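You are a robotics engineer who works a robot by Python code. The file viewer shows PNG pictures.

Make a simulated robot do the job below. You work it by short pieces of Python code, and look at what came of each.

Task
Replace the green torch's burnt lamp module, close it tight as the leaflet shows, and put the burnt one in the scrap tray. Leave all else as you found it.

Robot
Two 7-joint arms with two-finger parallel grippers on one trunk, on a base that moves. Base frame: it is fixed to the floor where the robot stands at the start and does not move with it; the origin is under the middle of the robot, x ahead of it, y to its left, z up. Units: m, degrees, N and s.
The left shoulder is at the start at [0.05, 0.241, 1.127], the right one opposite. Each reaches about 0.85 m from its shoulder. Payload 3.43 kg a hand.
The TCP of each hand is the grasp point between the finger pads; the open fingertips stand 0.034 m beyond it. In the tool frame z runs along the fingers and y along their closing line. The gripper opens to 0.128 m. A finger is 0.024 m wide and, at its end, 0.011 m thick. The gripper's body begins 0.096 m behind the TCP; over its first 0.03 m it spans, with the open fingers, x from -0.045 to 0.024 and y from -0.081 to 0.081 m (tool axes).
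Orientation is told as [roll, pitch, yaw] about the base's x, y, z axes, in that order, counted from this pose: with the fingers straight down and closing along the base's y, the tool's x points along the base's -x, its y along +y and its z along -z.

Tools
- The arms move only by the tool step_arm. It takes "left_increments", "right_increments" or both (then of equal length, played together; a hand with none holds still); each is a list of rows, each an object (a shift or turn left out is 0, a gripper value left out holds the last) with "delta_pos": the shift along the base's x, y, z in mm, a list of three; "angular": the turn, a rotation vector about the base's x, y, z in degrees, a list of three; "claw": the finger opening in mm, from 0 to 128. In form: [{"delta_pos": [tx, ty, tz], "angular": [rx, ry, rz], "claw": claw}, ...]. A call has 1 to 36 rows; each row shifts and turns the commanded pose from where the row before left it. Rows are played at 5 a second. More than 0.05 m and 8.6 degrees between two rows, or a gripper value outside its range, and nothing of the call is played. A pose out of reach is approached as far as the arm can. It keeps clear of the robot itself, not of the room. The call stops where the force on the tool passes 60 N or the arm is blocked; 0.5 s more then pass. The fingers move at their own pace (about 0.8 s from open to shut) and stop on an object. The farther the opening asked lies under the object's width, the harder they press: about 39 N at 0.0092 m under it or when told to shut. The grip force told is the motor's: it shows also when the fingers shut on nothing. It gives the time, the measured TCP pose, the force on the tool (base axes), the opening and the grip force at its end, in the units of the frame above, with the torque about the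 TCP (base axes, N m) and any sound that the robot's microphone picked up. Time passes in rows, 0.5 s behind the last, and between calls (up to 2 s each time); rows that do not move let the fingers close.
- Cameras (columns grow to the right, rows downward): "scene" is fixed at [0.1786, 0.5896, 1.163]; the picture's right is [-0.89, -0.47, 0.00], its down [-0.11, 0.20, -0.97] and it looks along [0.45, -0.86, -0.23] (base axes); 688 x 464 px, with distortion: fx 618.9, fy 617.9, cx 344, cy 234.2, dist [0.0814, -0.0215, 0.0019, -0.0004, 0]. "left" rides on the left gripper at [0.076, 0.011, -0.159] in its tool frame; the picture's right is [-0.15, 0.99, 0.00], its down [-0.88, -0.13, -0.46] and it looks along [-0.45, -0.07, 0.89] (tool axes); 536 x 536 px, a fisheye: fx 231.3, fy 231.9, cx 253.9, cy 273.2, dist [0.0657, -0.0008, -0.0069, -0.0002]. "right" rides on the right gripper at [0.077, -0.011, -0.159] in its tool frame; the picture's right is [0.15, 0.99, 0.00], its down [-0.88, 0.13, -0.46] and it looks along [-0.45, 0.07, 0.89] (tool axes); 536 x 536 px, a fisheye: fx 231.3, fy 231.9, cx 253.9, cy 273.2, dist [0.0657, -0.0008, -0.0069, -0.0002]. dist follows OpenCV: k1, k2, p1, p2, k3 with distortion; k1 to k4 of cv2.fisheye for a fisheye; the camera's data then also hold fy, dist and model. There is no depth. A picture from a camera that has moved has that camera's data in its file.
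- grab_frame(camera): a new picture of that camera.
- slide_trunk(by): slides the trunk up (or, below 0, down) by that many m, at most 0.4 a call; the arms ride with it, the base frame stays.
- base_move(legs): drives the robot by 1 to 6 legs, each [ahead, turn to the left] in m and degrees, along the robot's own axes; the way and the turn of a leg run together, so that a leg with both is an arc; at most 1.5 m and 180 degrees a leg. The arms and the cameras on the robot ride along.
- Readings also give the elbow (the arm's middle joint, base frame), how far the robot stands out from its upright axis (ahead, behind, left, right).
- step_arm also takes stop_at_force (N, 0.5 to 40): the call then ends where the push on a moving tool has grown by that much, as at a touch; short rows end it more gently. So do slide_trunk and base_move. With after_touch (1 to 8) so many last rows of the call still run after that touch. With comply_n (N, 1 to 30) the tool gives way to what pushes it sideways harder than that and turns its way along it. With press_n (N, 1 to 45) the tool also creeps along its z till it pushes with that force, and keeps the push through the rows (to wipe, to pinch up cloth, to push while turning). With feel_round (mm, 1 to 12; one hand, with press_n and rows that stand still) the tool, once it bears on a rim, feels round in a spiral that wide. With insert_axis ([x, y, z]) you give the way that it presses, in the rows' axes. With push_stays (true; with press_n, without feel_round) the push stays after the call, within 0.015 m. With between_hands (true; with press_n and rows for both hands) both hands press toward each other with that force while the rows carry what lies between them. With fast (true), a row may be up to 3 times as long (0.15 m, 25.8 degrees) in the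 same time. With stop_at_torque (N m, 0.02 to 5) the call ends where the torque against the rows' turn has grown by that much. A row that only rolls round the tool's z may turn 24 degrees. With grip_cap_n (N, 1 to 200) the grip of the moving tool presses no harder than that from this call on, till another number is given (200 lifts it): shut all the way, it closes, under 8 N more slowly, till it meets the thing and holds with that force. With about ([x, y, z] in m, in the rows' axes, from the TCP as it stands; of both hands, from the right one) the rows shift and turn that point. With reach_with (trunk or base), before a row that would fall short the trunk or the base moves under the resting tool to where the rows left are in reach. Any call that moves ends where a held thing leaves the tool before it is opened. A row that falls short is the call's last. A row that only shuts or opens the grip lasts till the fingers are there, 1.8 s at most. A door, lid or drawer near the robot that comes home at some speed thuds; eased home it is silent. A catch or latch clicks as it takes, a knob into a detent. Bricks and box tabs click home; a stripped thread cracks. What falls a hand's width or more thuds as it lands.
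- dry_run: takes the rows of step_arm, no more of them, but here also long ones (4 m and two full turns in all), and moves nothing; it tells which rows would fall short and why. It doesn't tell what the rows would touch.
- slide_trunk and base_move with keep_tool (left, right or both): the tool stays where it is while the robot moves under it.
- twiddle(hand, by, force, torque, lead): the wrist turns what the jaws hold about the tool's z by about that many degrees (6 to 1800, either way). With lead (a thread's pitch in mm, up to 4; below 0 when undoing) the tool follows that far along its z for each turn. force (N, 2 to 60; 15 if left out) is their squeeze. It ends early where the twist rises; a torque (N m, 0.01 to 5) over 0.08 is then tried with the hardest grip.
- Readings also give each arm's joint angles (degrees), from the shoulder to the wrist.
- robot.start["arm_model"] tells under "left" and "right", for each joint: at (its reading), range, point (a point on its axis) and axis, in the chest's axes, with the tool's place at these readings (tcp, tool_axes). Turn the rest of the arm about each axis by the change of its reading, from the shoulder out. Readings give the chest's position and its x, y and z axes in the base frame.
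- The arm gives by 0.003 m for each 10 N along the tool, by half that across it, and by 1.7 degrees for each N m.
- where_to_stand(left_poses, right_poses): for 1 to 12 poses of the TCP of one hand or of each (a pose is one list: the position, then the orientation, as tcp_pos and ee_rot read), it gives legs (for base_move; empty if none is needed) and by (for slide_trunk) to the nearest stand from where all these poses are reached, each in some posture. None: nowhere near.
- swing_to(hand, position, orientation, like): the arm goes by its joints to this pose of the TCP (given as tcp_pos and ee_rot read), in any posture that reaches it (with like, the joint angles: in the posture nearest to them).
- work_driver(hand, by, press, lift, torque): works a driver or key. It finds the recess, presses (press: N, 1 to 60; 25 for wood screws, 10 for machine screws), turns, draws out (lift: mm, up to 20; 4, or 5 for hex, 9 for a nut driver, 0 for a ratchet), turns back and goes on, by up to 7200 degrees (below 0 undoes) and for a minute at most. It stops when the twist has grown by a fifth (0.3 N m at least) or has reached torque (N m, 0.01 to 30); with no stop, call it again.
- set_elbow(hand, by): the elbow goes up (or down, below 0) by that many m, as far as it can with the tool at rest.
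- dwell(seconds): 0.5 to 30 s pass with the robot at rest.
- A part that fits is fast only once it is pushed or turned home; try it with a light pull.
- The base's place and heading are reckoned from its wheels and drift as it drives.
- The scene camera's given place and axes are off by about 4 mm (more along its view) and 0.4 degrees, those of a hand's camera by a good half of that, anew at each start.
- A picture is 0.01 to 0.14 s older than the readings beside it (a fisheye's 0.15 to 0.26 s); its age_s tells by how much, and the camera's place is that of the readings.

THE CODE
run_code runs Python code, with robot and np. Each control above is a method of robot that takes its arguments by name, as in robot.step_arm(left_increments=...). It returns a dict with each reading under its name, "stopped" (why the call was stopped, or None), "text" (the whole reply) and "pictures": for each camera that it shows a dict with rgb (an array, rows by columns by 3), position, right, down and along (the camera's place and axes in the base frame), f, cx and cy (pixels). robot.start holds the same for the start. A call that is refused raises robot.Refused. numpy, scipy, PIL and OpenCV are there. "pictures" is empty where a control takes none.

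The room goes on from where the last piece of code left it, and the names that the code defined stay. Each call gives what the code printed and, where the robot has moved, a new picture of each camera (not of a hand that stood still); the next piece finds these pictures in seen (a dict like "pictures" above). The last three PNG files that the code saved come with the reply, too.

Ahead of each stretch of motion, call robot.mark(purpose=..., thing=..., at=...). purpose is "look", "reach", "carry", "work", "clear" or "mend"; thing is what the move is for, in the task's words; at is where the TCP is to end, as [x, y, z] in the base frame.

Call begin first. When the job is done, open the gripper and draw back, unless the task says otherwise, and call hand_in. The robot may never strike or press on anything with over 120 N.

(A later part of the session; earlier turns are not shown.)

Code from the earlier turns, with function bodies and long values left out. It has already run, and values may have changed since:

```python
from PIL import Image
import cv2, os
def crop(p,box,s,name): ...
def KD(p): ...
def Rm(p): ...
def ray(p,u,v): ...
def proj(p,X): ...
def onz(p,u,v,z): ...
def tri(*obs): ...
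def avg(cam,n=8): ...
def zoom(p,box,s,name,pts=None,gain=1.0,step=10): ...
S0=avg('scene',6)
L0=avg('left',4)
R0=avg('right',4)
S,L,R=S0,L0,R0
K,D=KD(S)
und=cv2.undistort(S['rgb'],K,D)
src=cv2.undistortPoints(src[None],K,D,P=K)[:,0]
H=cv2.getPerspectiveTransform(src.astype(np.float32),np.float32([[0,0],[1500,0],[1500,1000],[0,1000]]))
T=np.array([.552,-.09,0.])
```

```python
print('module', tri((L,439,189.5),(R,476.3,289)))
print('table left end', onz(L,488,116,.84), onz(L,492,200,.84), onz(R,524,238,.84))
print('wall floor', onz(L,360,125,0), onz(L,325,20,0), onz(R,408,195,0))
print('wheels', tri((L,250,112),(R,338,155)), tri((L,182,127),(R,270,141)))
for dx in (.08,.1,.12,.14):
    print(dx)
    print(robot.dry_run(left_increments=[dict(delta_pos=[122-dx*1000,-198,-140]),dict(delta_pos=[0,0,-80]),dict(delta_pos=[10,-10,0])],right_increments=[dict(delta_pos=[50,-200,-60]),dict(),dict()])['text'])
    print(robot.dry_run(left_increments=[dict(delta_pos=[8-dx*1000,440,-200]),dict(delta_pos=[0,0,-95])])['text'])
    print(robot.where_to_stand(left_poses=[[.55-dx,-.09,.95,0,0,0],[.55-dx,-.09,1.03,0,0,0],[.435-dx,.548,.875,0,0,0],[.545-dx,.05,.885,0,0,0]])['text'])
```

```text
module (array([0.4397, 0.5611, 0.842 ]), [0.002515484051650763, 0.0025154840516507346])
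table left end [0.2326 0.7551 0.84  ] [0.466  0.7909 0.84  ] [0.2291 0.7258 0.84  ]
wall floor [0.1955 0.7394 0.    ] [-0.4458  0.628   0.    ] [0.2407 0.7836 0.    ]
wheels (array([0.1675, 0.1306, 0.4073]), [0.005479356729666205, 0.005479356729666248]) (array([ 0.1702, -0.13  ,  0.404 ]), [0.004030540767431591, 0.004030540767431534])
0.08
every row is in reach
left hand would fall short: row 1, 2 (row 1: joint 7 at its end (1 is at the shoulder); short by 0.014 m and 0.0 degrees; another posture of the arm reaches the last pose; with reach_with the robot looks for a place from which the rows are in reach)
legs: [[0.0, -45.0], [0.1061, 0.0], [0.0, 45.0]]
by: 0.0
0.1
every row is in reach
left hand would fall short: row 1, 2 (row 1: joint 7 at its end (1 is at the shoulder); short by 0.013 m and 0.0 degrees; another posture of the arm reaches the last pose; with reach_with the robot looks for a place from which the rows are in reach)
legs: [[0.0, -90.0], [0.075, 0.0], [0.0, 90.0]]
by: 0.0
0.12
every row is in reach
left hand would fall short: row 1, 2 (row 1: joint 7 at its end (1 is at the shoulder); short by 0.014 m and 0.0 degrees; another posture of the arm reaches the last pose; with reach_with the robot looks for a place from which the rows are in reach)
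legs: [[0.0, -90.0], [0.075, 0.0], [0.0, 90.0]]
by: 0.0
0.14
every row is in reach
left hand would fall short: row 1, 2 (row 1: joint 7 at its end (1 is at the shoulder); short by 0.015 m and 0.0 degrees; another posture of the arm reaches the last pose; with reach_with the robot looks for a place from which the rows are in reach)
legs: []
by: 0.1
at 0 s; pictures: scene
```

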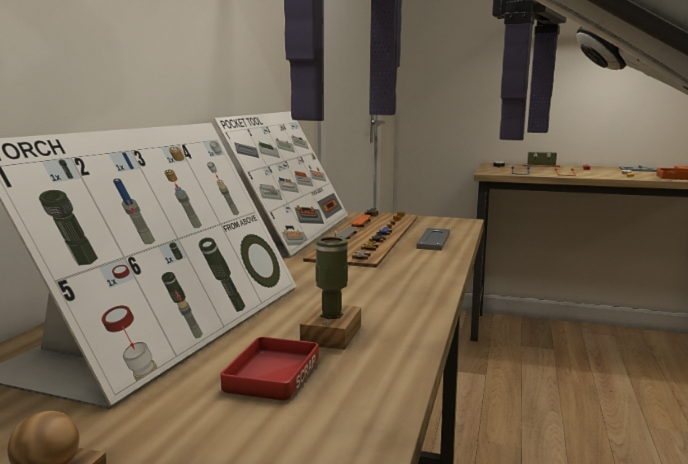

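```python
from scipy.spatial.transform import Rotation as Rot
last=robot.start
LOG=[]
def show(r,h=None):
    global last
    last=r
    ls=[l for l in r['text'].split('\n') if not any(l.startswith(k) for k in ['stands out','chest axes','trunk travel']) and not (h and l.startswith('left' if h=='right' else 'right'))]
    print('\n'.join(ls))
LOG.append((robot.start,S0,L0,R0))
robot.mark(purpose='reach',thing="green torch's head",at=[.454,-.165,1.141])
r=robot.base_move(legs=[[0.12,0]]); show(r)
```

```text
clock: 1.6
left_tcp_pos: [0.5519, 0.1063, 1.1694]
left_ee_rot: [0.0, -0.1, -0.1]
left_wrist_force: [-0.8, 1.0, 0.7]
left_torque: [0.0, 0.0, -0.01]
left_gripper_width: 0.128
left_gripper_force: 0.1
left_joint angles: [118.7, 23.5, -78.2, 81.8, -65.0, 115.2, -113.3]
left_elbow: [0.4291, 0.3468, 1.2707]
right_tcp_pos: [0.4581, -0.166, 1.1399]
right_ee_rot: [0.0, 0.0, -0.1]
right_wrist_force: [0.1, -0.3, 0.4]
right_torque: [0.0, -0.04, 0.02]
right_gripper_width: 0.128
right_gripper_force: 0.0
right_joint angles: [115.1, 39.9, -70.1, 109.3, -57.0, 115.2, -99.5]
right_elbow: [0.396, -0.4257, 1.2374]
robot x, y, heading: [0.1215, 0.0019, -0.2]
chest position: [0.1229, -0.0001, 1.1273]
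at 2 s; pictures: scene, right, left
```

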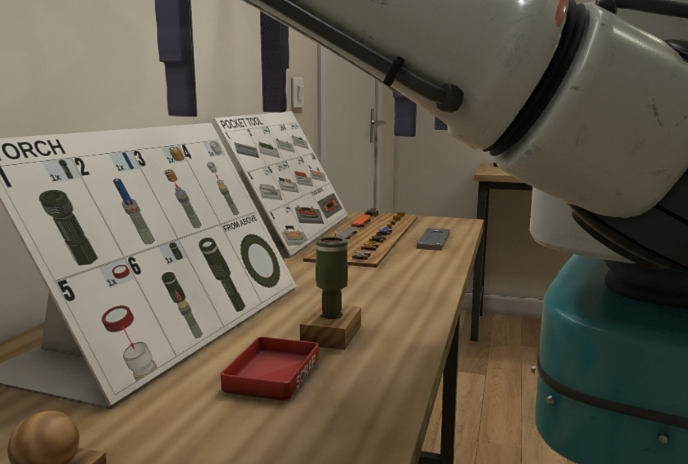

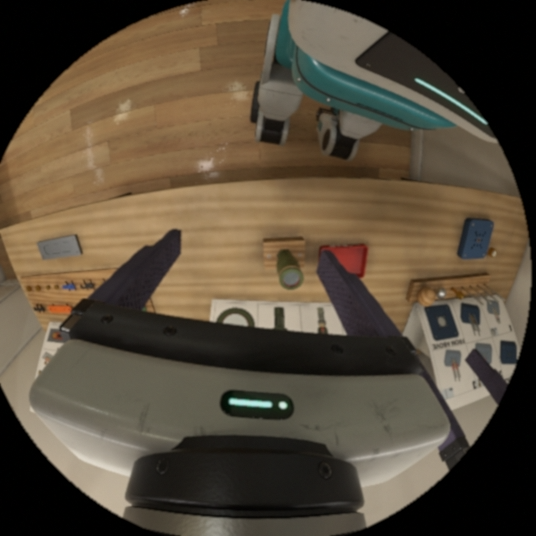

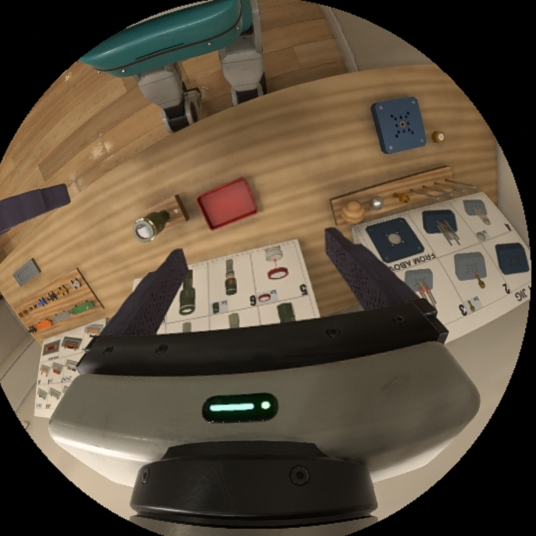

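```python
S1=avg('scene',4); L1=avg('left',4); R1=avg('right',4); LOG.append((r,S1,L1,R1))
S,L,R=S1,L1,R1
zoom(R,(255,228,330,298),13,'a.png',gain=1.3)
zoom(L,(125,185,200,250),13,'b.png',gain=1.3)
zoom(S,(145,40,305,130),8,'c.png',gain=1.6)
print(robot.grab_frame(camera='right')['text'])
print(R['position'],L['position'])
```

```text
taken
[ 0.3815 -0.1773  1.2999] [0.4763 0.1183 1.33  ]
at 2 s; pictures: a.png, b.png, c.png
```

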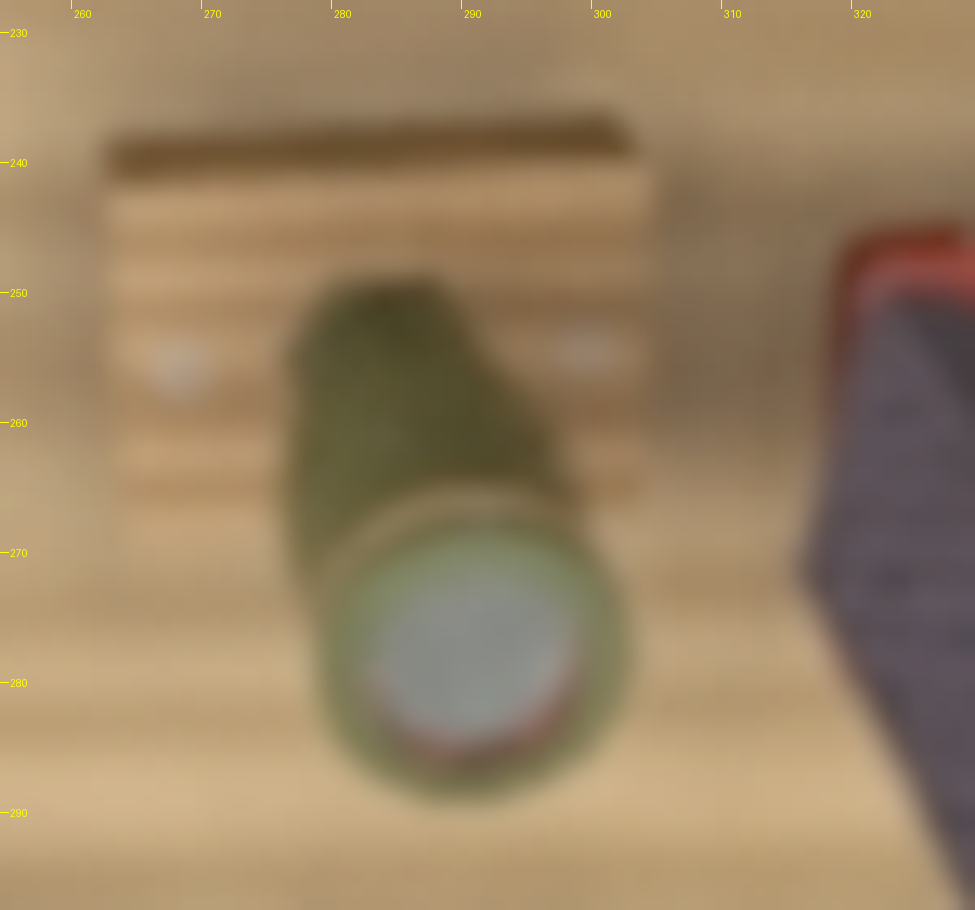

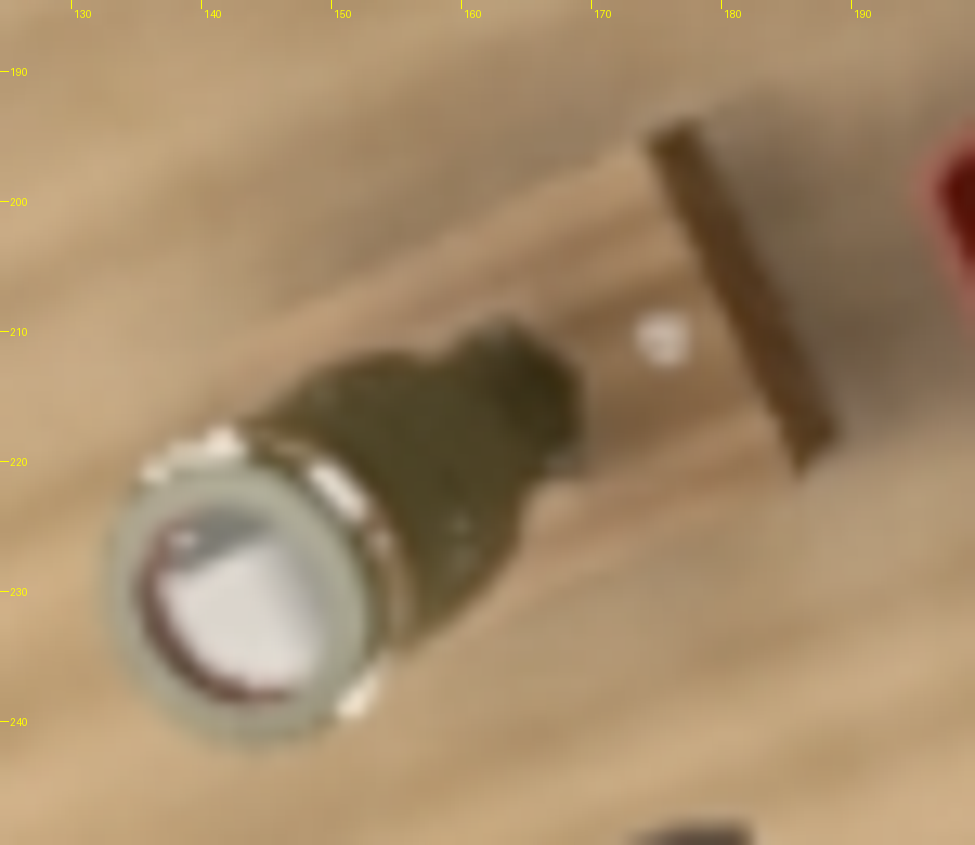

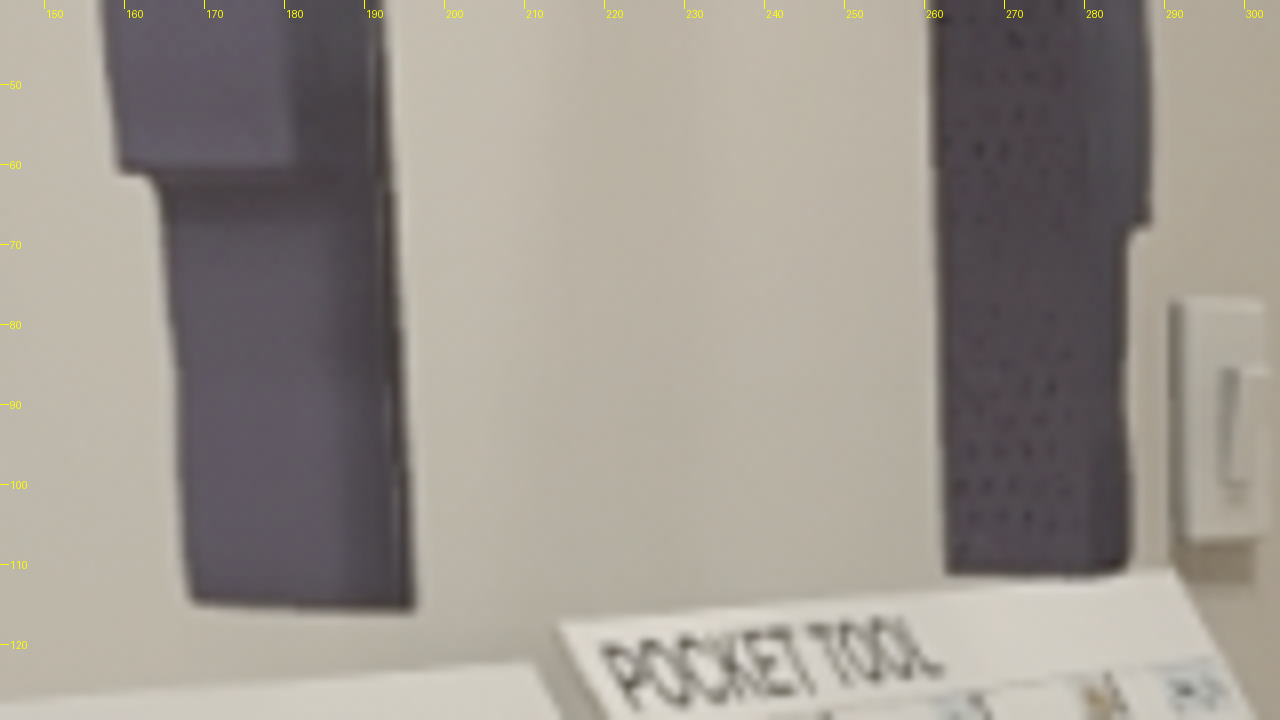

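```python
print(tri((S,331.3,240),(R,290.7,278.3),(L,142.5,231)),tri((R,290.7,278.3),(L,142.5,231)),tri((S,331.3,240),(R,290.7,278.3)),tri((S,331.3,240),(L,142.5,231)))
print('screw R',tri((R0,287,304),(R1,299.3,254.7)),'L',tri((L0,189.3,264.2),(L1,175.5,210.5)), tri((R1,299.3,254.7),(L1,175.5,210.5)))
R00=np.diag([-1.,1,-1])
def toolR(r,h): return Rot.from_euler('xyz',r[h+'_ee_rot'],degrees=True).as_matrix()@R00
def tips(r,h,w=None):
    w=r[h+'_gripper_width'] if w is None else w
    q=np.array([[sx*.012,sy*w/2,.034] for sy in(-1,1) for sx in(-1,1)])
    return np.array(r[h+'_tcp_pos'])+q@toolR(r,h).T
print(proj(S,tips(r,'left')),proj(S0,tips(robot.start,'left')),proj(S0,tips(robot.start,'right')))
for rr,p,h in[(r,R,'right'),(robot.start,R0,'right'),(r,L,'left'),(robot.start,L0,'left')]:
    print(h,toolR(rr,h).T@(p['position']-rr[h+'_tcp_pos']), (Rm(p)@toolR(rr,h)).ravel())
zoom(R,(150,215,350,285),8,'a.png',gain=1.5,pts=proj(R,tips(r,'right')))
zoom(L,(155,215,355,285),8,'b.png',gain=1.5,pts=proj(L,tips(r,'left')))
```

```text
(array([ 0.5516, -0.0895,  0.9691]), [0.003746398203543662, 0.0034020464916826375, 0.00260793872037341]) (array([ 0.5523, -0.0907,  0.9624]), [0.00038034994701316774, 0.0003803499470130345]) (array([ 0.5522, -0.0914,  0.97  ]), [0.0031737110155167386, 0.0031737110155166896]) (array([ 0.5502, -0.0837,  0.9736]), [0.0007474511758436837, 0.0007474511758438424])
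screw R (array([ 0.5468, -0.0583,  0.8627]), [0.0007679463166997001, 0.0007679463166996979]) L (array([ 0.5445, -0.0596,  0.8577]), [8.163889451696372e-05, 8.163889451698936e-05]) (array([ 0.5453, -0.0586,  0.8624]), [0.0015243125482528434, 0.0015243125482529564])
[[261.8911 114.5538]
 [281.0919 115.1174]
 [176.0012 119.6158]
 [197.6829 120.4708]] [[367.6369 115.9567]
 [390.6881 116.4981]
 [296.6053 122.3572]
 [323.3997 123.2509]] [[527.2566 132.4375]
 [547.0101 132.9468]
 [502.1453 139.9069]
 [524.6195 140.6452]]
right [ 0.0766 -0.0114 -0.16  ] [ 0.1438  0.9896  0.0003 -0.8815  0.1282 -0.4545 -0.4498  0.0651  0.8907]
right [ 0.0758 -0.0121 -0.1582] [ 0.147   0.9891  0.0005 -0.8798  0.131  -0.4569 -0.452   0.0667  0.8895]
left [ 0.0753  0.0119 -0.1607] [-0.1471  0.9891  0.0012 -0.881  -0.1305 -0.4548 -0.4497 -0.068   0.8906]
left [ 0.0777  0.0117 -0.1582] [-0.1476  0.989   0.0017 -0.8804 -0.1306 -0.4558 -0.4506 -0.0688  0.8901]
at 2 s; pictures: a.png, b.png
```

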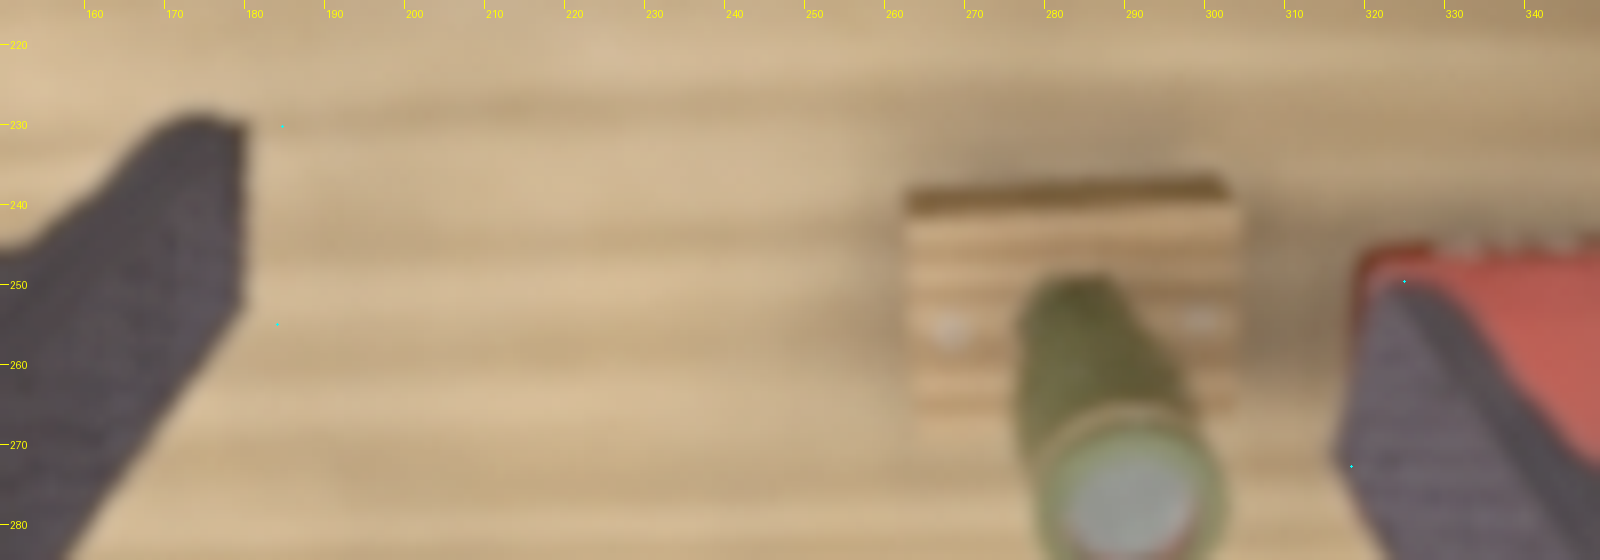

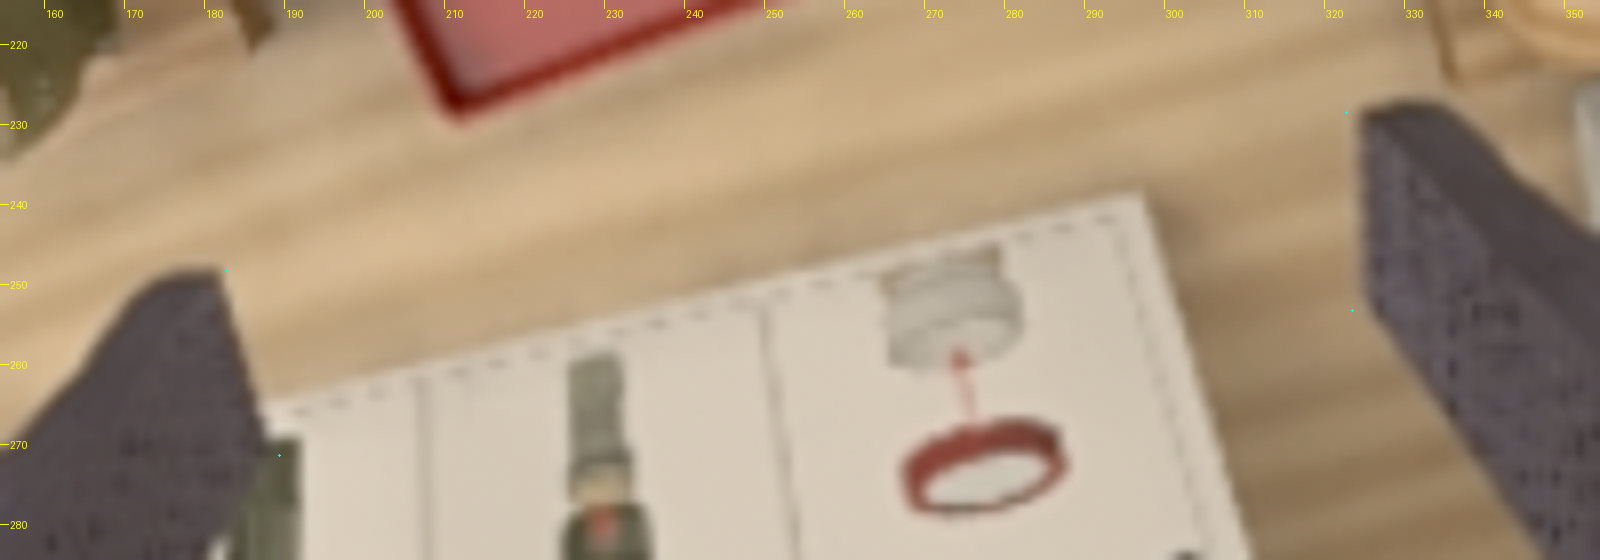

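```python
CMD={'left':dict(p=np.array([.5515,.1068,1.170]),yaw=-0.1,claw=128.),'right':dict(p=np.array([.458,-.166,1.1402]),yaw=-0.1,claw=128.)}
READ=[]
def path(h,pts,yaw=None,claw=None,n=None,speed=.16,blend=.03,yspan=(0,1),cspan=(0,1)):
    c=CMD[h]; W=[c['p']]+[np.array(q,float) for q in pts]
    Q=[W[0]]
    for i in range(1,len(W)-1):
        a,b,d=W[i-1],W[i],W[i+1]; la=np.linalg.norm(a-b); ld=np.linalg.norm(d-b)
        s=b+(a-b)/la*min(blend,la/2); e=b+(d-b)/ld*min(blend,ld/2)
        Q+=[(1-t)**2*s+2*t*(1-t)*b+t*t*e for t in np.linspace(0,1,12)]
    Q=np.array(Q+[W[-1]]); sl=np.r_[0,np.cumsum(np.linalg.norm(np.diff(Q,axis=0),axis=1)+1e-12)]
    dy=0 if yaw is None else yaw-c['yaw']
    if n is None: n=int(max(3,np.ceil(sl[-1]/speed*5)+1,np.ceil(abs(dy)/6.6)+1))
    w=np.minimum(1,np.minimum(np.arange(n)+.6,n-np.arange(n)-.4)/min(3,n/2.5)); u=np.r_[0,np.cumsum(w)/w.sum()]
    X=np.stack([np.interp(u*sl[-1],sl,Q[:,k]) for k in range(3)],1)
    Y=dy*np.clip((u-yspan[0])/(yspan[1]-yspan[0]),0,1)
    rows=[]
    for i in range(n):
        row=dict(delta_pos=[float(x) for x in (X[i+1]-X[i])*1000],angular=[0,0,float(Y[i+1]-Y[i])])
        if claw is not None: row['claw']=float(c['claw']+(claw-c['claw'])*np.clip((u[i+1]-cspan[0])/(cspan[1]-cspan[0]),0,1))
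        rows.append(row)
    return rows
def play(left=None,right=None,quiet=False,**kw):
    a={}
    if left and right:
        n=max(len(left),len(right)); left=left+[{}]*(n-len(left)); right=right+[{}]*(n-len(right))
    if left: a['left_increments']=left
    if right: a['right_increments']=right
    r=robot.step_arm(**a,**kw)
    for h,rows in(('left',left),('right',right)):
        if not rows: continue
        c=CMD[h]
        for row in rows:
            c['p']=c['p']+np.array(row.get('delta_pos',[0,0,0]))/1000; c['yaw']+=row.get('angular',[0,0,0])[2]; c['claw']=row.get('claw',c['claw'])
        READ.append((h,c['p'].copy(),c['yaw'],r))
        print(h,'cmd',c['p'],round(c['yaw'],1),'read-cmd mm',(np.array(r[h+'_tcp_pos'])-c['p'])*1000)
    show(r,None if (left and right) else ('left' if left else 'right'))
    if r['stopped']: print('STOPPED',r['stopped'])
    return r
rr=path('right',[[.552,-.088,1.07],[.552,-.088,1.015]],yaw=-60,claw=62,n=19,cspan=(0,.6))
ll=path('left',[[.53,.17,1.09]],yaw=118,claw=52,n=19,cspan=(0,.5))
d=robot.dry_run(left_increments=ll,right_increments=rr); print(d['text'])
if 'every row' in d['text']:
    robot.mark(purpose='reach',thing="green torch's head",at=[.552,-.088,.965])
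    r=play(ll,rr)
```

```text
every row is in reach
left cmd [0.53 0.17 1.09] 118.0 read-cmd mm [ 0.4  0.8 -0.2]
right cmd [ 0.552 -0.088  1.015] -60.0 read-cmd mm [0.6 0.3 0.8]
clock: 5.9
left_tcp_pos: [0.5304, 0.1708, 1.0898]
left_ee_rot: [-0.1, 0.0, 118.0]
left_wrist_force: [0.0, 0.1, 0.2]
left_torque: [-0.01, -0.02, -0.01]
left_gripper_width: 0.0518
left_gripper_force: 0.0
left_joint angles: [136.3, 37.7, -112.0, 102.5, -53.9, 91.5, -3.8]
left_elbow: [0.3583, 0.4176, 1.3058]
right_tcp_pos: [0.5526, -0.0877, 1.0158]
right_ee_rot: [0.0, -0.1, -60.1]
right_wrist_force: [-0.5, -0.7, -0.1]
right_torque: [-0.01, 0.02, 0.01]
right_gripper_width: 0.0628
right_gripper_force: 0.1
right_joint angles: [114.6, 26.7, -97.9, 98.8, -67.9, 90.2, -49.4]
right_elbow: [0.4378, -0.3637, 1.2417]
left joints allow a turn about the tool's z of: [180.0, -190.0]
right joints allow a turn about the tool's z of: [250.0, -120.0]
robot x, y, heading: [0.122, 0.0019, -0.2]
chest position: [0.1232, -0.0001, 1.1272]
at 6 s; pictures: scene, right, left
```

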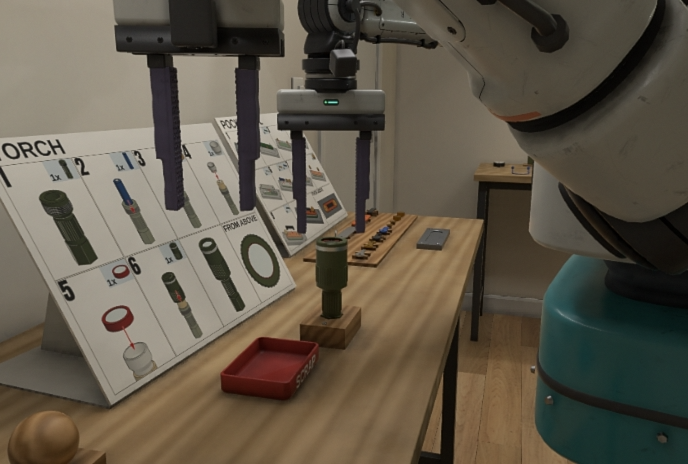

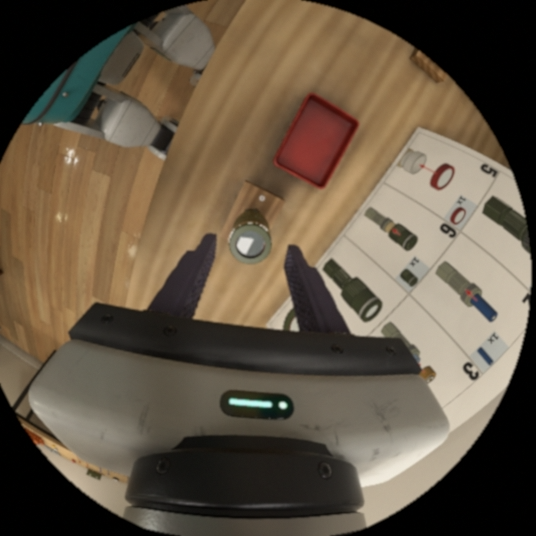

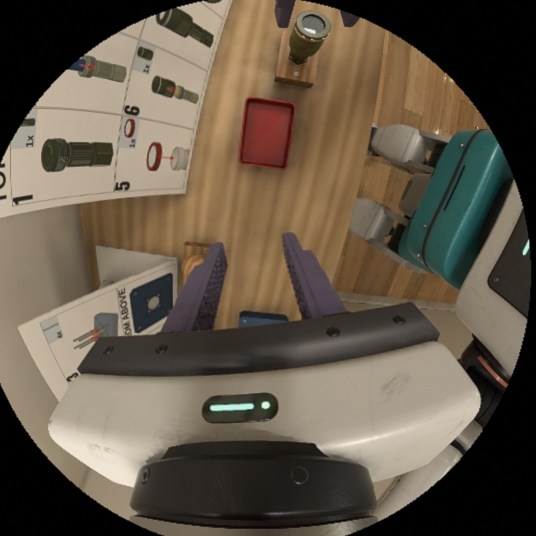

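```python
def snap(n=4):
    global S,L,R
    S=avg('scene',n); L=avg('left',n); R=avg('right',n)
    LOG.append((last,S,L,R,{h:dict(p=c['p'].copy(),yaw=c['yaw']) for h,c in CMD.items()})); return len(LOG)-1
print(snap())
zoom(S,(285,195,380,300),11,'a.png',gain=1.5,pts=proj(S,tips(r,'right')))
zoom(R,(170,175,330,335),8,'b.png',gain=1.4,pts=proj(R,tips(r,'right')))
zoom(L,(265,0,375,95),11,'c.png',gain=1.4,pts=proj(L,tips(r,'right')))
```

```text
2
at 6 s; pictures: a.png, b.png, c.png
```

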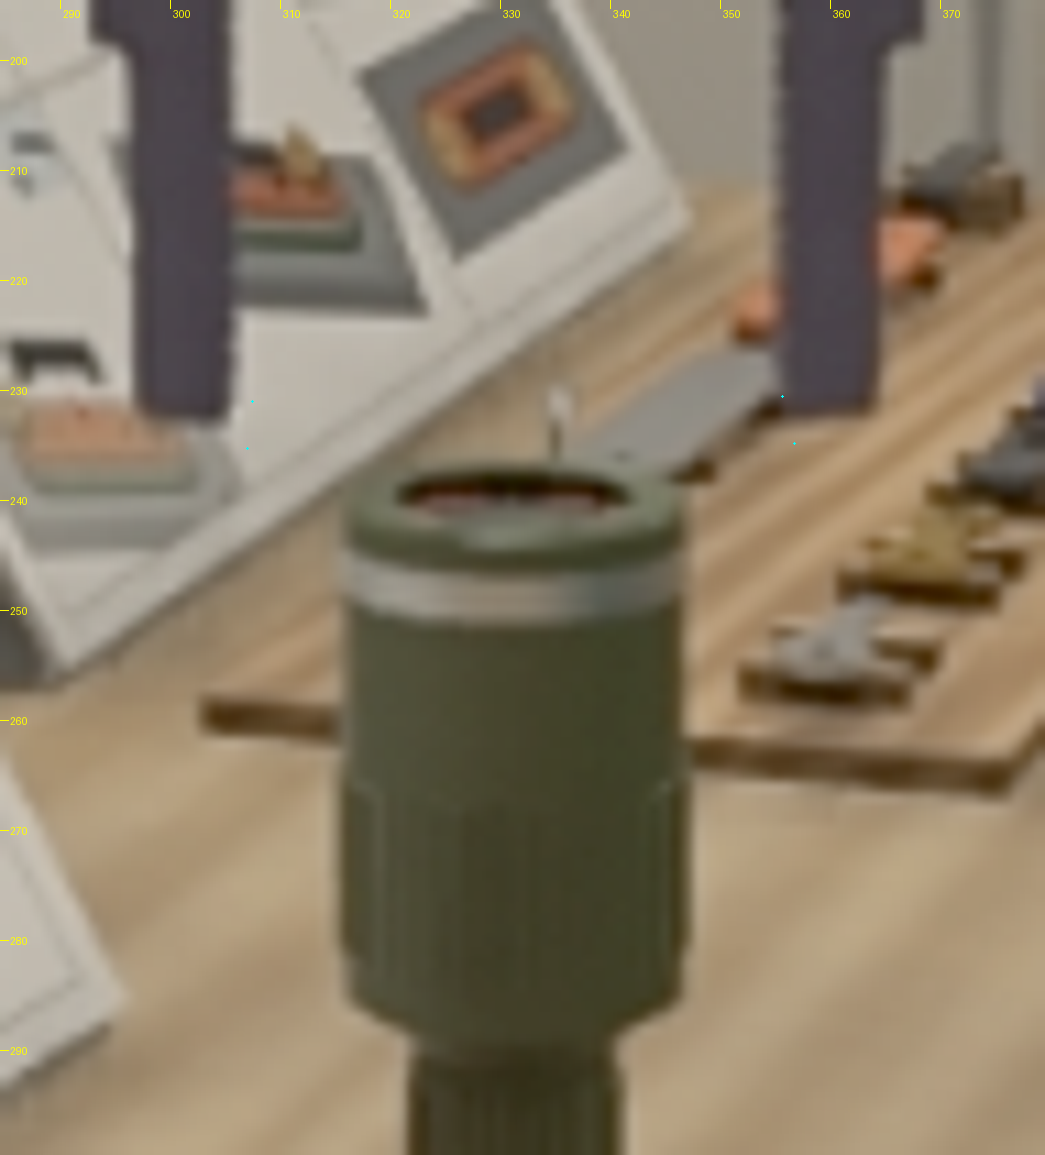

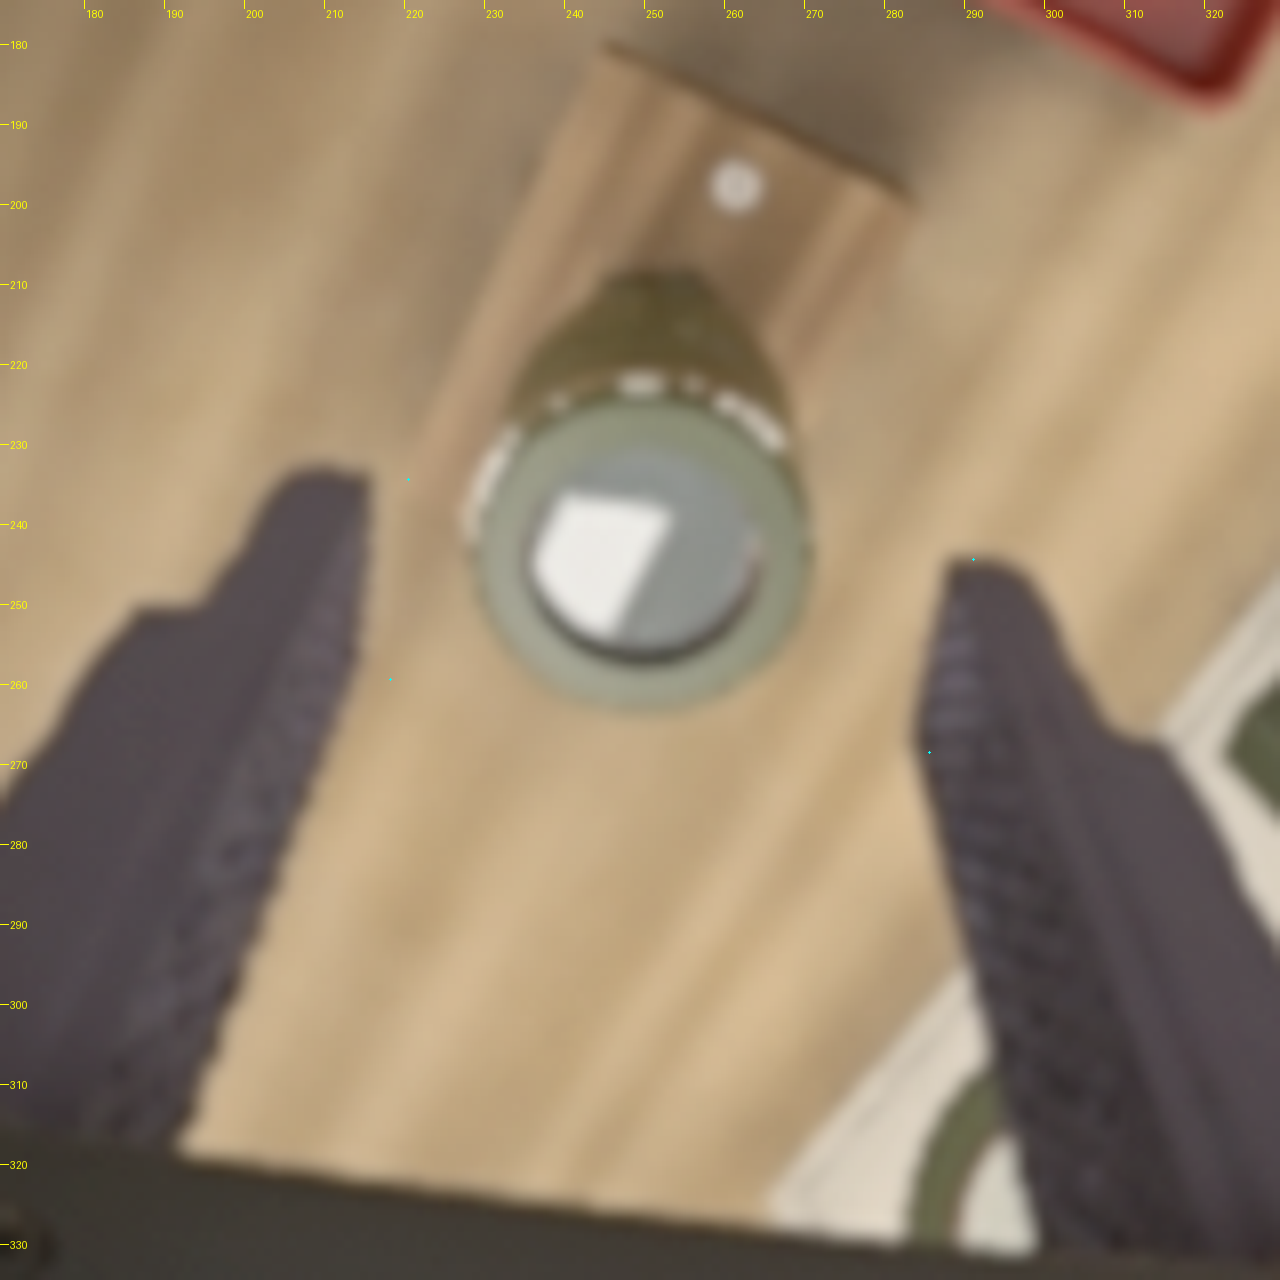

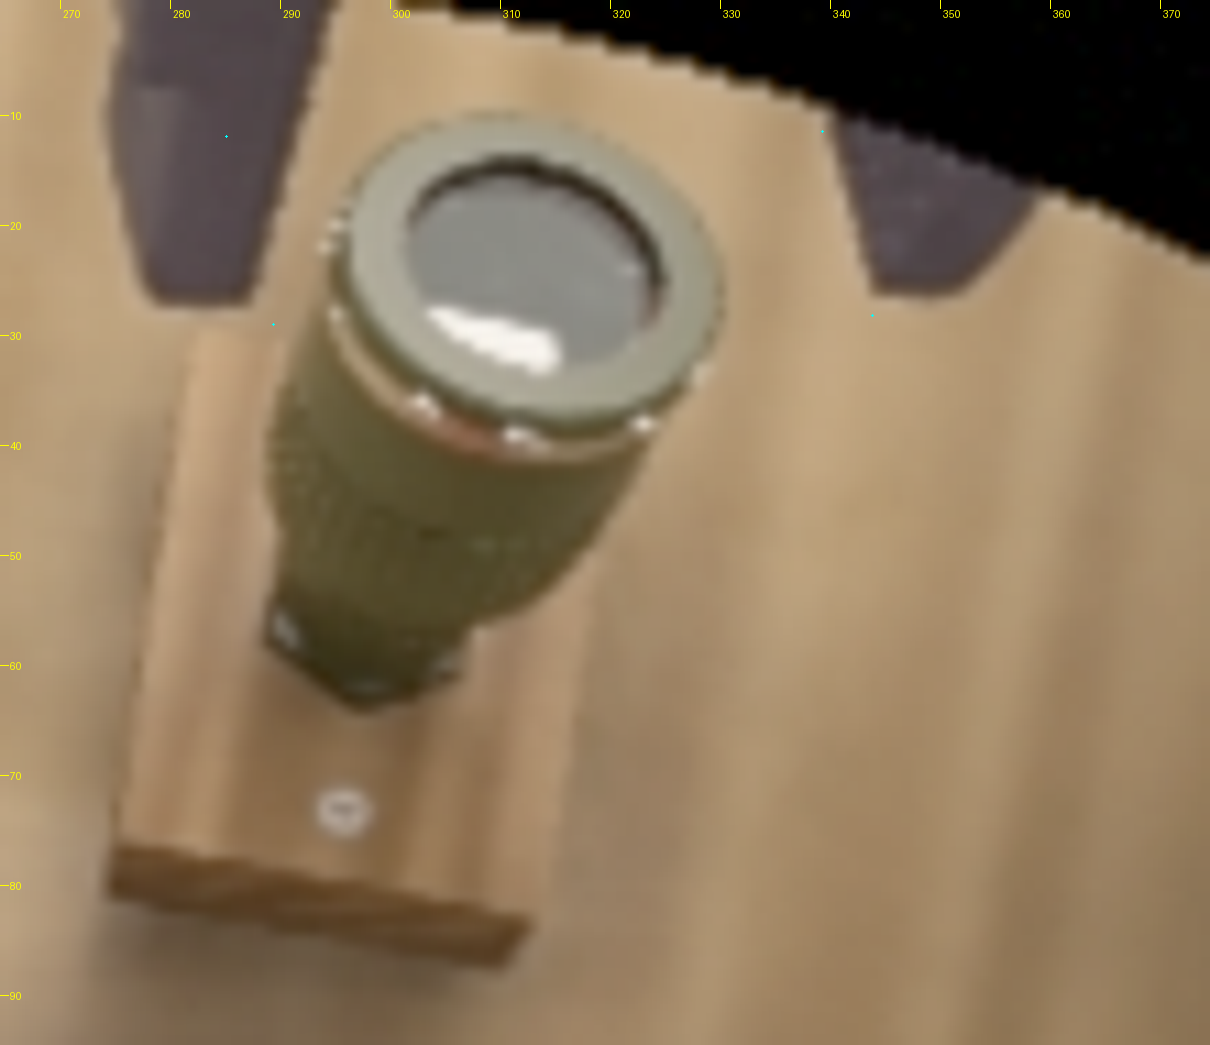

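```python
from scipy.optimize import least_squares
def yawR(y): return Rot.from_euler('z',y,degrees=True).as_matrix()@R00
# nominal mounts (mean of the readings)
MOUNT={}
for h,k in(('left',2),('right',3)):
    MOUNT[h]=(np.mean([toolR(e[0],h).T@(e[k]['position']-e[0][h+'_tcp_pos']) for e in LOG],0),Rot.from_matrix([Rm(e[k])@toolR(e[0],h) for e in LOG]).mean().as_matrix())
print(MOUNT)
def pose(i,h):
    e=LOG[i]; p=e[2 if h=='left' else 3]; Rt=Rot.from_matrix([toolR(e[0],h),Rm(p).T@MOUNT[h][1]]).mean().as_matrix()
    return (np.array(e[0][h+'_tcp_pos'])+p['position']-Rt@MOUNT[h][0])/2,Rt
def mkcam(p,pos,Rc):
    q=dict(p); q['position']=pos; q['right'],q['down'],q['along']=Rc; return q
CAL={k:np.zeros(6) for k in('scene','left','right')}
def cam(i,c,cal=None,dp=np.zeros(3)):
    cal=CAL[c] if cal is None else cal; e=LOG[i]; dR=Rot.from_rotvec(cal[3:]).as_matrix()
    if c=='scene': return mkcam(e[1],e[1]['position']+cal[:3],dR@Rm(e[1]))
    t,Rt=pose(i,c); return mkcam(e[2 if c=='left' else 3],t+dp+Rt@(MOUNT[c][0]+cal[:3]),dR@MOUNT[c][1]@Rt.T)
OBS=[(1,'scene','top',331.2,240),(1,'right','top',290.7,278.3),(1,'left','top',142.5,231),(2,'right','top',249.6,244.1),(2,'left','top',313.1,23.4),
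(1,'scene','screw',324,322.7),(0,'right','screw',287,304),(0,'left','screw',189.3,264.2),(1,'right','screw',299.3,254.7),(1,'left','screw',175.5,210.5),(2,'right','screw',261.4,197.6),(2,'left','screw',295.7,73.3),
(1,'scene','b1',344.5,328.7),(1,'right','b1',304.3,239.6),(1,'left','b1',174.2,195.3),(2,'left','b1',274.7,76.3),(0,'right','b1',290.5,291.7),
(1,'scene','b2',299.5,323.5),(1,'left','b2',186,221.5),(2,'left','b2',313,82.7),(2,'right','b2',284,200),(0,'left','b2',199.3,272.3),
(1,'scene','b0',344.5,349),(1,'right','b0',301.7,235.8),(1,'left','b0',177.8,193.3),(2,'left','b0',274,81),(0,'right','b0',289,286.3),(0,'left','b0',190.3,246.7),
# fingertip corners: (hand,sx,sy)
(2,'right',('right',1,-1),215.8,233.3),(2,'right',('right',-1,-1),214,257.5),(2,'right',('right',1,1),288.2,244),(2,'right',('right',-1,1),283.6,267.5),
(1,'right',('right',1,-1),180.6,229.3),(1,'right',('right',-1,-1),180,253),(1,'right',('right',1,1),322.5,249.5),(1,'right',('right',-1,1),315.8,271.5),
(1,'left',('left',1,-1),181.8,247.8),(1,'left',('left',-1,-1),188,270),(1,'left',('left',1,1),324.2,228),(1,'left',('left',-1,1),324.6,251.7),
(2,'scene',('right',1,-1),354.8,232.4),(2,'scene',('right',1,1),305.7,232.8),(2,'left',('right',1,1),287.3,27.5),(2,'left',('right',1,-1),343.8,26.5),
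(1,'scene',('left',-1,-1),262.7,111.2),(1,'scene',('left',1,1),196.4,116),(0,'scene',('left',-1,-1),369.2,114),(0,'scene',('left',1,1),323.3,120),(0,'scene',('right',-1,-1),527,131.7),(0,'scene',('right',1,1),523,139.3)]
def bundle():
    global LM,FP,DP
    names=sorted({o[2] for o in OBS if isinstance(o[2],str)})
    X0=[tri(*[(cam(o[0],o[1]),o[3],o[4]) for o in OBS if o[2]==n])[0] for n in names]
    keys=sorted({(o[0],o[1]) for o in OBS if o[1]!='scene'}|{(o[0],o[2][0]) for o in OBS if not isinstance(o[2],str)})
    PO={k:pose(*k) for k in keys}
    def un(x):
        return dict(scene=x[:6],left=x[6:12],right=x[12:18]),x[18:21],{n:x[21+3*i:24+3*i] for i,n in enumerate(names)},{k:x[21+3*len(names)+3*i:][:3] for i,k in enumerate(keys)}
    def f(x):
        cal,fp,lm,dp=un(x); res=[]; cs={}
        for i,c,n,u,v in OBS:
            if (i,c) not in cs: cs[i,c]=cam(i,c,cal[c],dp.get((i,c),np.zeros(3)))
            if isinstance(n,str): X=lm[n]
            else:
                t,Rt=PO[i,n[0]]; w=LOG[i][0][n[0]+'_gripper_width']; X=t+dp[i,n[0]]+Rt@np.array([n[1]*(.012+fp[0]),n[2]*(w/2+fp[1]),.034+fp[2]])
            res+=list((proj(cs[i,c],X)[0]-[u,v])/.3)
        res+=list(cal['scene']/[.004,.004,.004,.007,.007,.007])
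        for h in('left','right'): res+=list(cal[h]/[.002,.002,.002,.004,.004,.004])
        res+=list(fp/[.001,.001,.0005])
        for k in keys: res+=list(dp[k]/(.0015 if k[0]==0 else .0006))
        return np.array(res)
    x0=np.r_[np.zeros(21),np.ravel(X0),np.zeros(3*len(keys))]
    s=least_squares(f,x0,x_scale=.001,loss='soft_l1',f_scale=2)
    cal,FP,LM,DP=un(s.x); CAL.update(cal)
    print('rms px',.3*np.sqrt(np.mean(s.fun[:2*len(OBS)]**2))); print(CAL,FP,LM,{k:v*1000 for k,v in DP.items()},sep='\n')
bundle()
print('top rel. tcp',(LM['top']-pose(2,'right')[0]-DP[2,'right'])*1000, pose(2,'right')[0])
```

```text
{'left': (array([ 0.0767,  0.0115, -0.1599]), array([[-0.1469,  0.9892,  0.0015],
       [-0.8804, -0.13  , -0.456 ],
       [-0.4509, -0.0683,  0.89  ]])), 'right': (array([ 0.0762, -0.0116, -0.1589]), array([[ 0.1461,  0.9893,  0.0007],
       [-0.8806,  0.1304, -0.4556],
       [-0.4508,  0.0659,  0.8902]]))}
rms px 6.4635526246788
{'scene': array([ 0.0002,  0.0013, -0.0031, -0.0001, -0.0027,  0.0051]), 'left': array([-0.0011,  0.0003, -0.0007,  0.0044, -0.0004,  0.0008]), 'right': array([ 0.0012,  0.0032, -0.0015,  0.0046, -0.001 ,  0.0022])}
[-0.0004  0.0011  0.0001]
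{'b0': array([ 0.5147, -0.0537,  0.8395]), 'b1': array([ 0.5145, -0.0537,  0.8663]), 'b2': array([ 0.5694, -0.039 ,  0.8683]), 'screw': array([ 0.5449, -0.056 ,  0.8684]), 'top': array([ 0.5514, -0.0872,  0.9691])}
{(0, 'left'): array([-0.0839, -0.5216,  0.0137]), (0, 'right'): array([ 0.2552, -1.1168, -0.378 ]), (1, 'left'): array([-0.7732, -0.3206, -0.3719]), (1, 'right'): array([0.2259, 0.032 , 0.0652]), (2, 'left'): array([0.0578, 0.1887, 0.3091]), (2, 'right'): array([0.3522, 0.3225, 0.115 ])}
top rel. tcp [ -1.6566   0.0947 -46.6533] [ 0.5527 -0.0876  1.0156]
at 6 s; pictures: none, as the robot has not moved
```

```python
def resid(th=.5):
    for i,c,n,u,v in OBS:
        if isinstance(n,str): X=LM[n]
        else:
            t,Rt=pose(i,n[0]); w=LOG[i][0][n[0]+'_gripper_width']; X=t+DP[i,n[0]]+Rt@np.array([n[1]*(.012+FP[0]),n[2]*(w/2+FP[1]),.034+FP[2]])
        e=proj(cam(i,c,None,DP.get((i,c),np.zeros(3))),X)[0]-[u,v]
        if np.abs(e).max()>th: print(i,c,n,e)
resid()
```

```text
1 left top [-0.0459 -0.5654]
1 right screw [ 0.255  -0.7041]
1 right b1 [-0.5021  0.3144]
1 left b1 [-0.8079  0.3112]
2 left b1 [38.5673  6.0443]
0 right b1 [0.1057 0.6207]
1 scene b2 [0.9629 0.0619]
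1 left b2 [ 0.0805 -1.4231]
2 left b2 [-36.2717  -6.0964]
2 left b0 [35.4012  5.9923]
2 right ('right', -1, 1) [-0.4216 -0.5994]
2 scene ('right', 1, -1) [1.2925 0.0517]
2 scene ('right', 1, 1) [-0.9706 -0.1404]
at 6 s; pictures: none, as the robot has not moved
```

```python
OBS=[o for o in OBS if not(o[0]==2 and o[1]=='left' and o[2] in('b0','b1','b2'))]+[(2,'left','b1',313,82.7),(2,'left','b2',274.7,76.3),(2,'left','b0',310.3,87.3)]
bundle(); resid()
print('top rel. tcp',(LM['top']-pose(2,'right')[0]-DP[2,'right'])*1000, pose(2,'right')[0])
```

```text
rms px 0.32382764801912084
{'scene': array([-0.0001,  0.0013, -0.003 , -0.0002, -0.0022,  0.0051]), 'left': array([-0.0013,  0.0003, -0.0006,  0.0039, -0.0007,  0.0012]), 'right': array([ 0.0009,  0.0026, -0.0014,  0.0043, -0.0035,  0.0011])}
[-0.0004  0.001   0.0001]
{'b0': array([ 0.5137, -0.0529,  0.8404]), 'b1': array([ 0.5139, -0.0528,  0.8668]), 'b2': array([ 0.5711, -0.0393,  0.8678]), 'screw': array([ 0.5449, -0.0558,  0.8686]), 'top': array([ 0.5515, -0.0871,  0.9692])}
{(0, 'left'): array([-0.1376, -0.4082,  0.1589]), (0, 'right'): array([ 0.2515, -0.8885, -0.2419]), (1, 'left'): array([-0.9013, -0.1071, -0.2227]), (1, 'right'): array([0.0983, 0.0247, 0.0973]), (2, 'left'): array([ 0.0861, -0.0105,  0.0246]), (2, 'right'): array([0.5779, 0.2706, 0.1764])}
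0 right screw [-0.5235 -0.0803]
1 right screw [ 0.0591 -0.5741]
1 left b1 [-0.6028  0.0937]
0 right b1 [0.2144 0.5535]
1 left b2 [ 0.087  -0.6035]
2 right b2 [0.6339 0.305 ]
0 left b2 [0.0683 1.024 ]
2 right ('right', -1, 1) [-0.4299 -0.6332]
2 scene ('right', 1, -1) [1.1977 0.0793]
2 scene ('right', 1, 1) [-0.9718 -0.1151]
2 left b1 [0.53   0.3286]
2 left b2 [ 1.0902 -0.057 ]
top rel. tcp [ -1.7713   0.2474 -46.5742] [ 0.5527 -0.0876  1.0156]
at 6 s; pictures: none, as the robot has not moved
```

```python
robot.mark(purpose='reach',thing="green torch's head",at=[.5504,-.0878,.971])
r=play(right=path('right',[[.5504,-.0878,.971]],claw=50,n=5)+[dict(claw=28),{},{},{}])
print(snap())
zoom(S,(285,215,380,330),10,'a.png',gain=1.5)
zoom(R,(170,175,330,335),7,'b.png',gain=1.4)
```

```text
right cmd [ 0.5504 -0.0878  0.971 ] -60.0 read-cmd mm [0.4 0.1 1.1]
clock: 8.5
right_tcp_pos: [0.5508, -0.0877, 0.9721]
right_ee_rot: [0.1, -0.1, -60.2]
right_wrist_force: [1.8, 0.5, 0.4]
right_mean force: [1.25, 0.91, 0.55]
right_torque: [0.1, -0.1, -0.03]
right_gripper_width: 0.04
right_gripper_force: 39.0
right_joint angles: [110.6, 27.5, -100.3, 102.3, -72.5, 85.7, -47.5]
right_elbow: [0.4407, -0.3683, 1.2236]
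right joints allow a turn about the tool's z of: [240.0, -120.0]
robot x, y, heading: [0.122, 0.0019, -0.2]
chest position: [0.1233, 0.0, 1.1272]
3
at 9 s; pictures: scene, right, a.png, b.png
```

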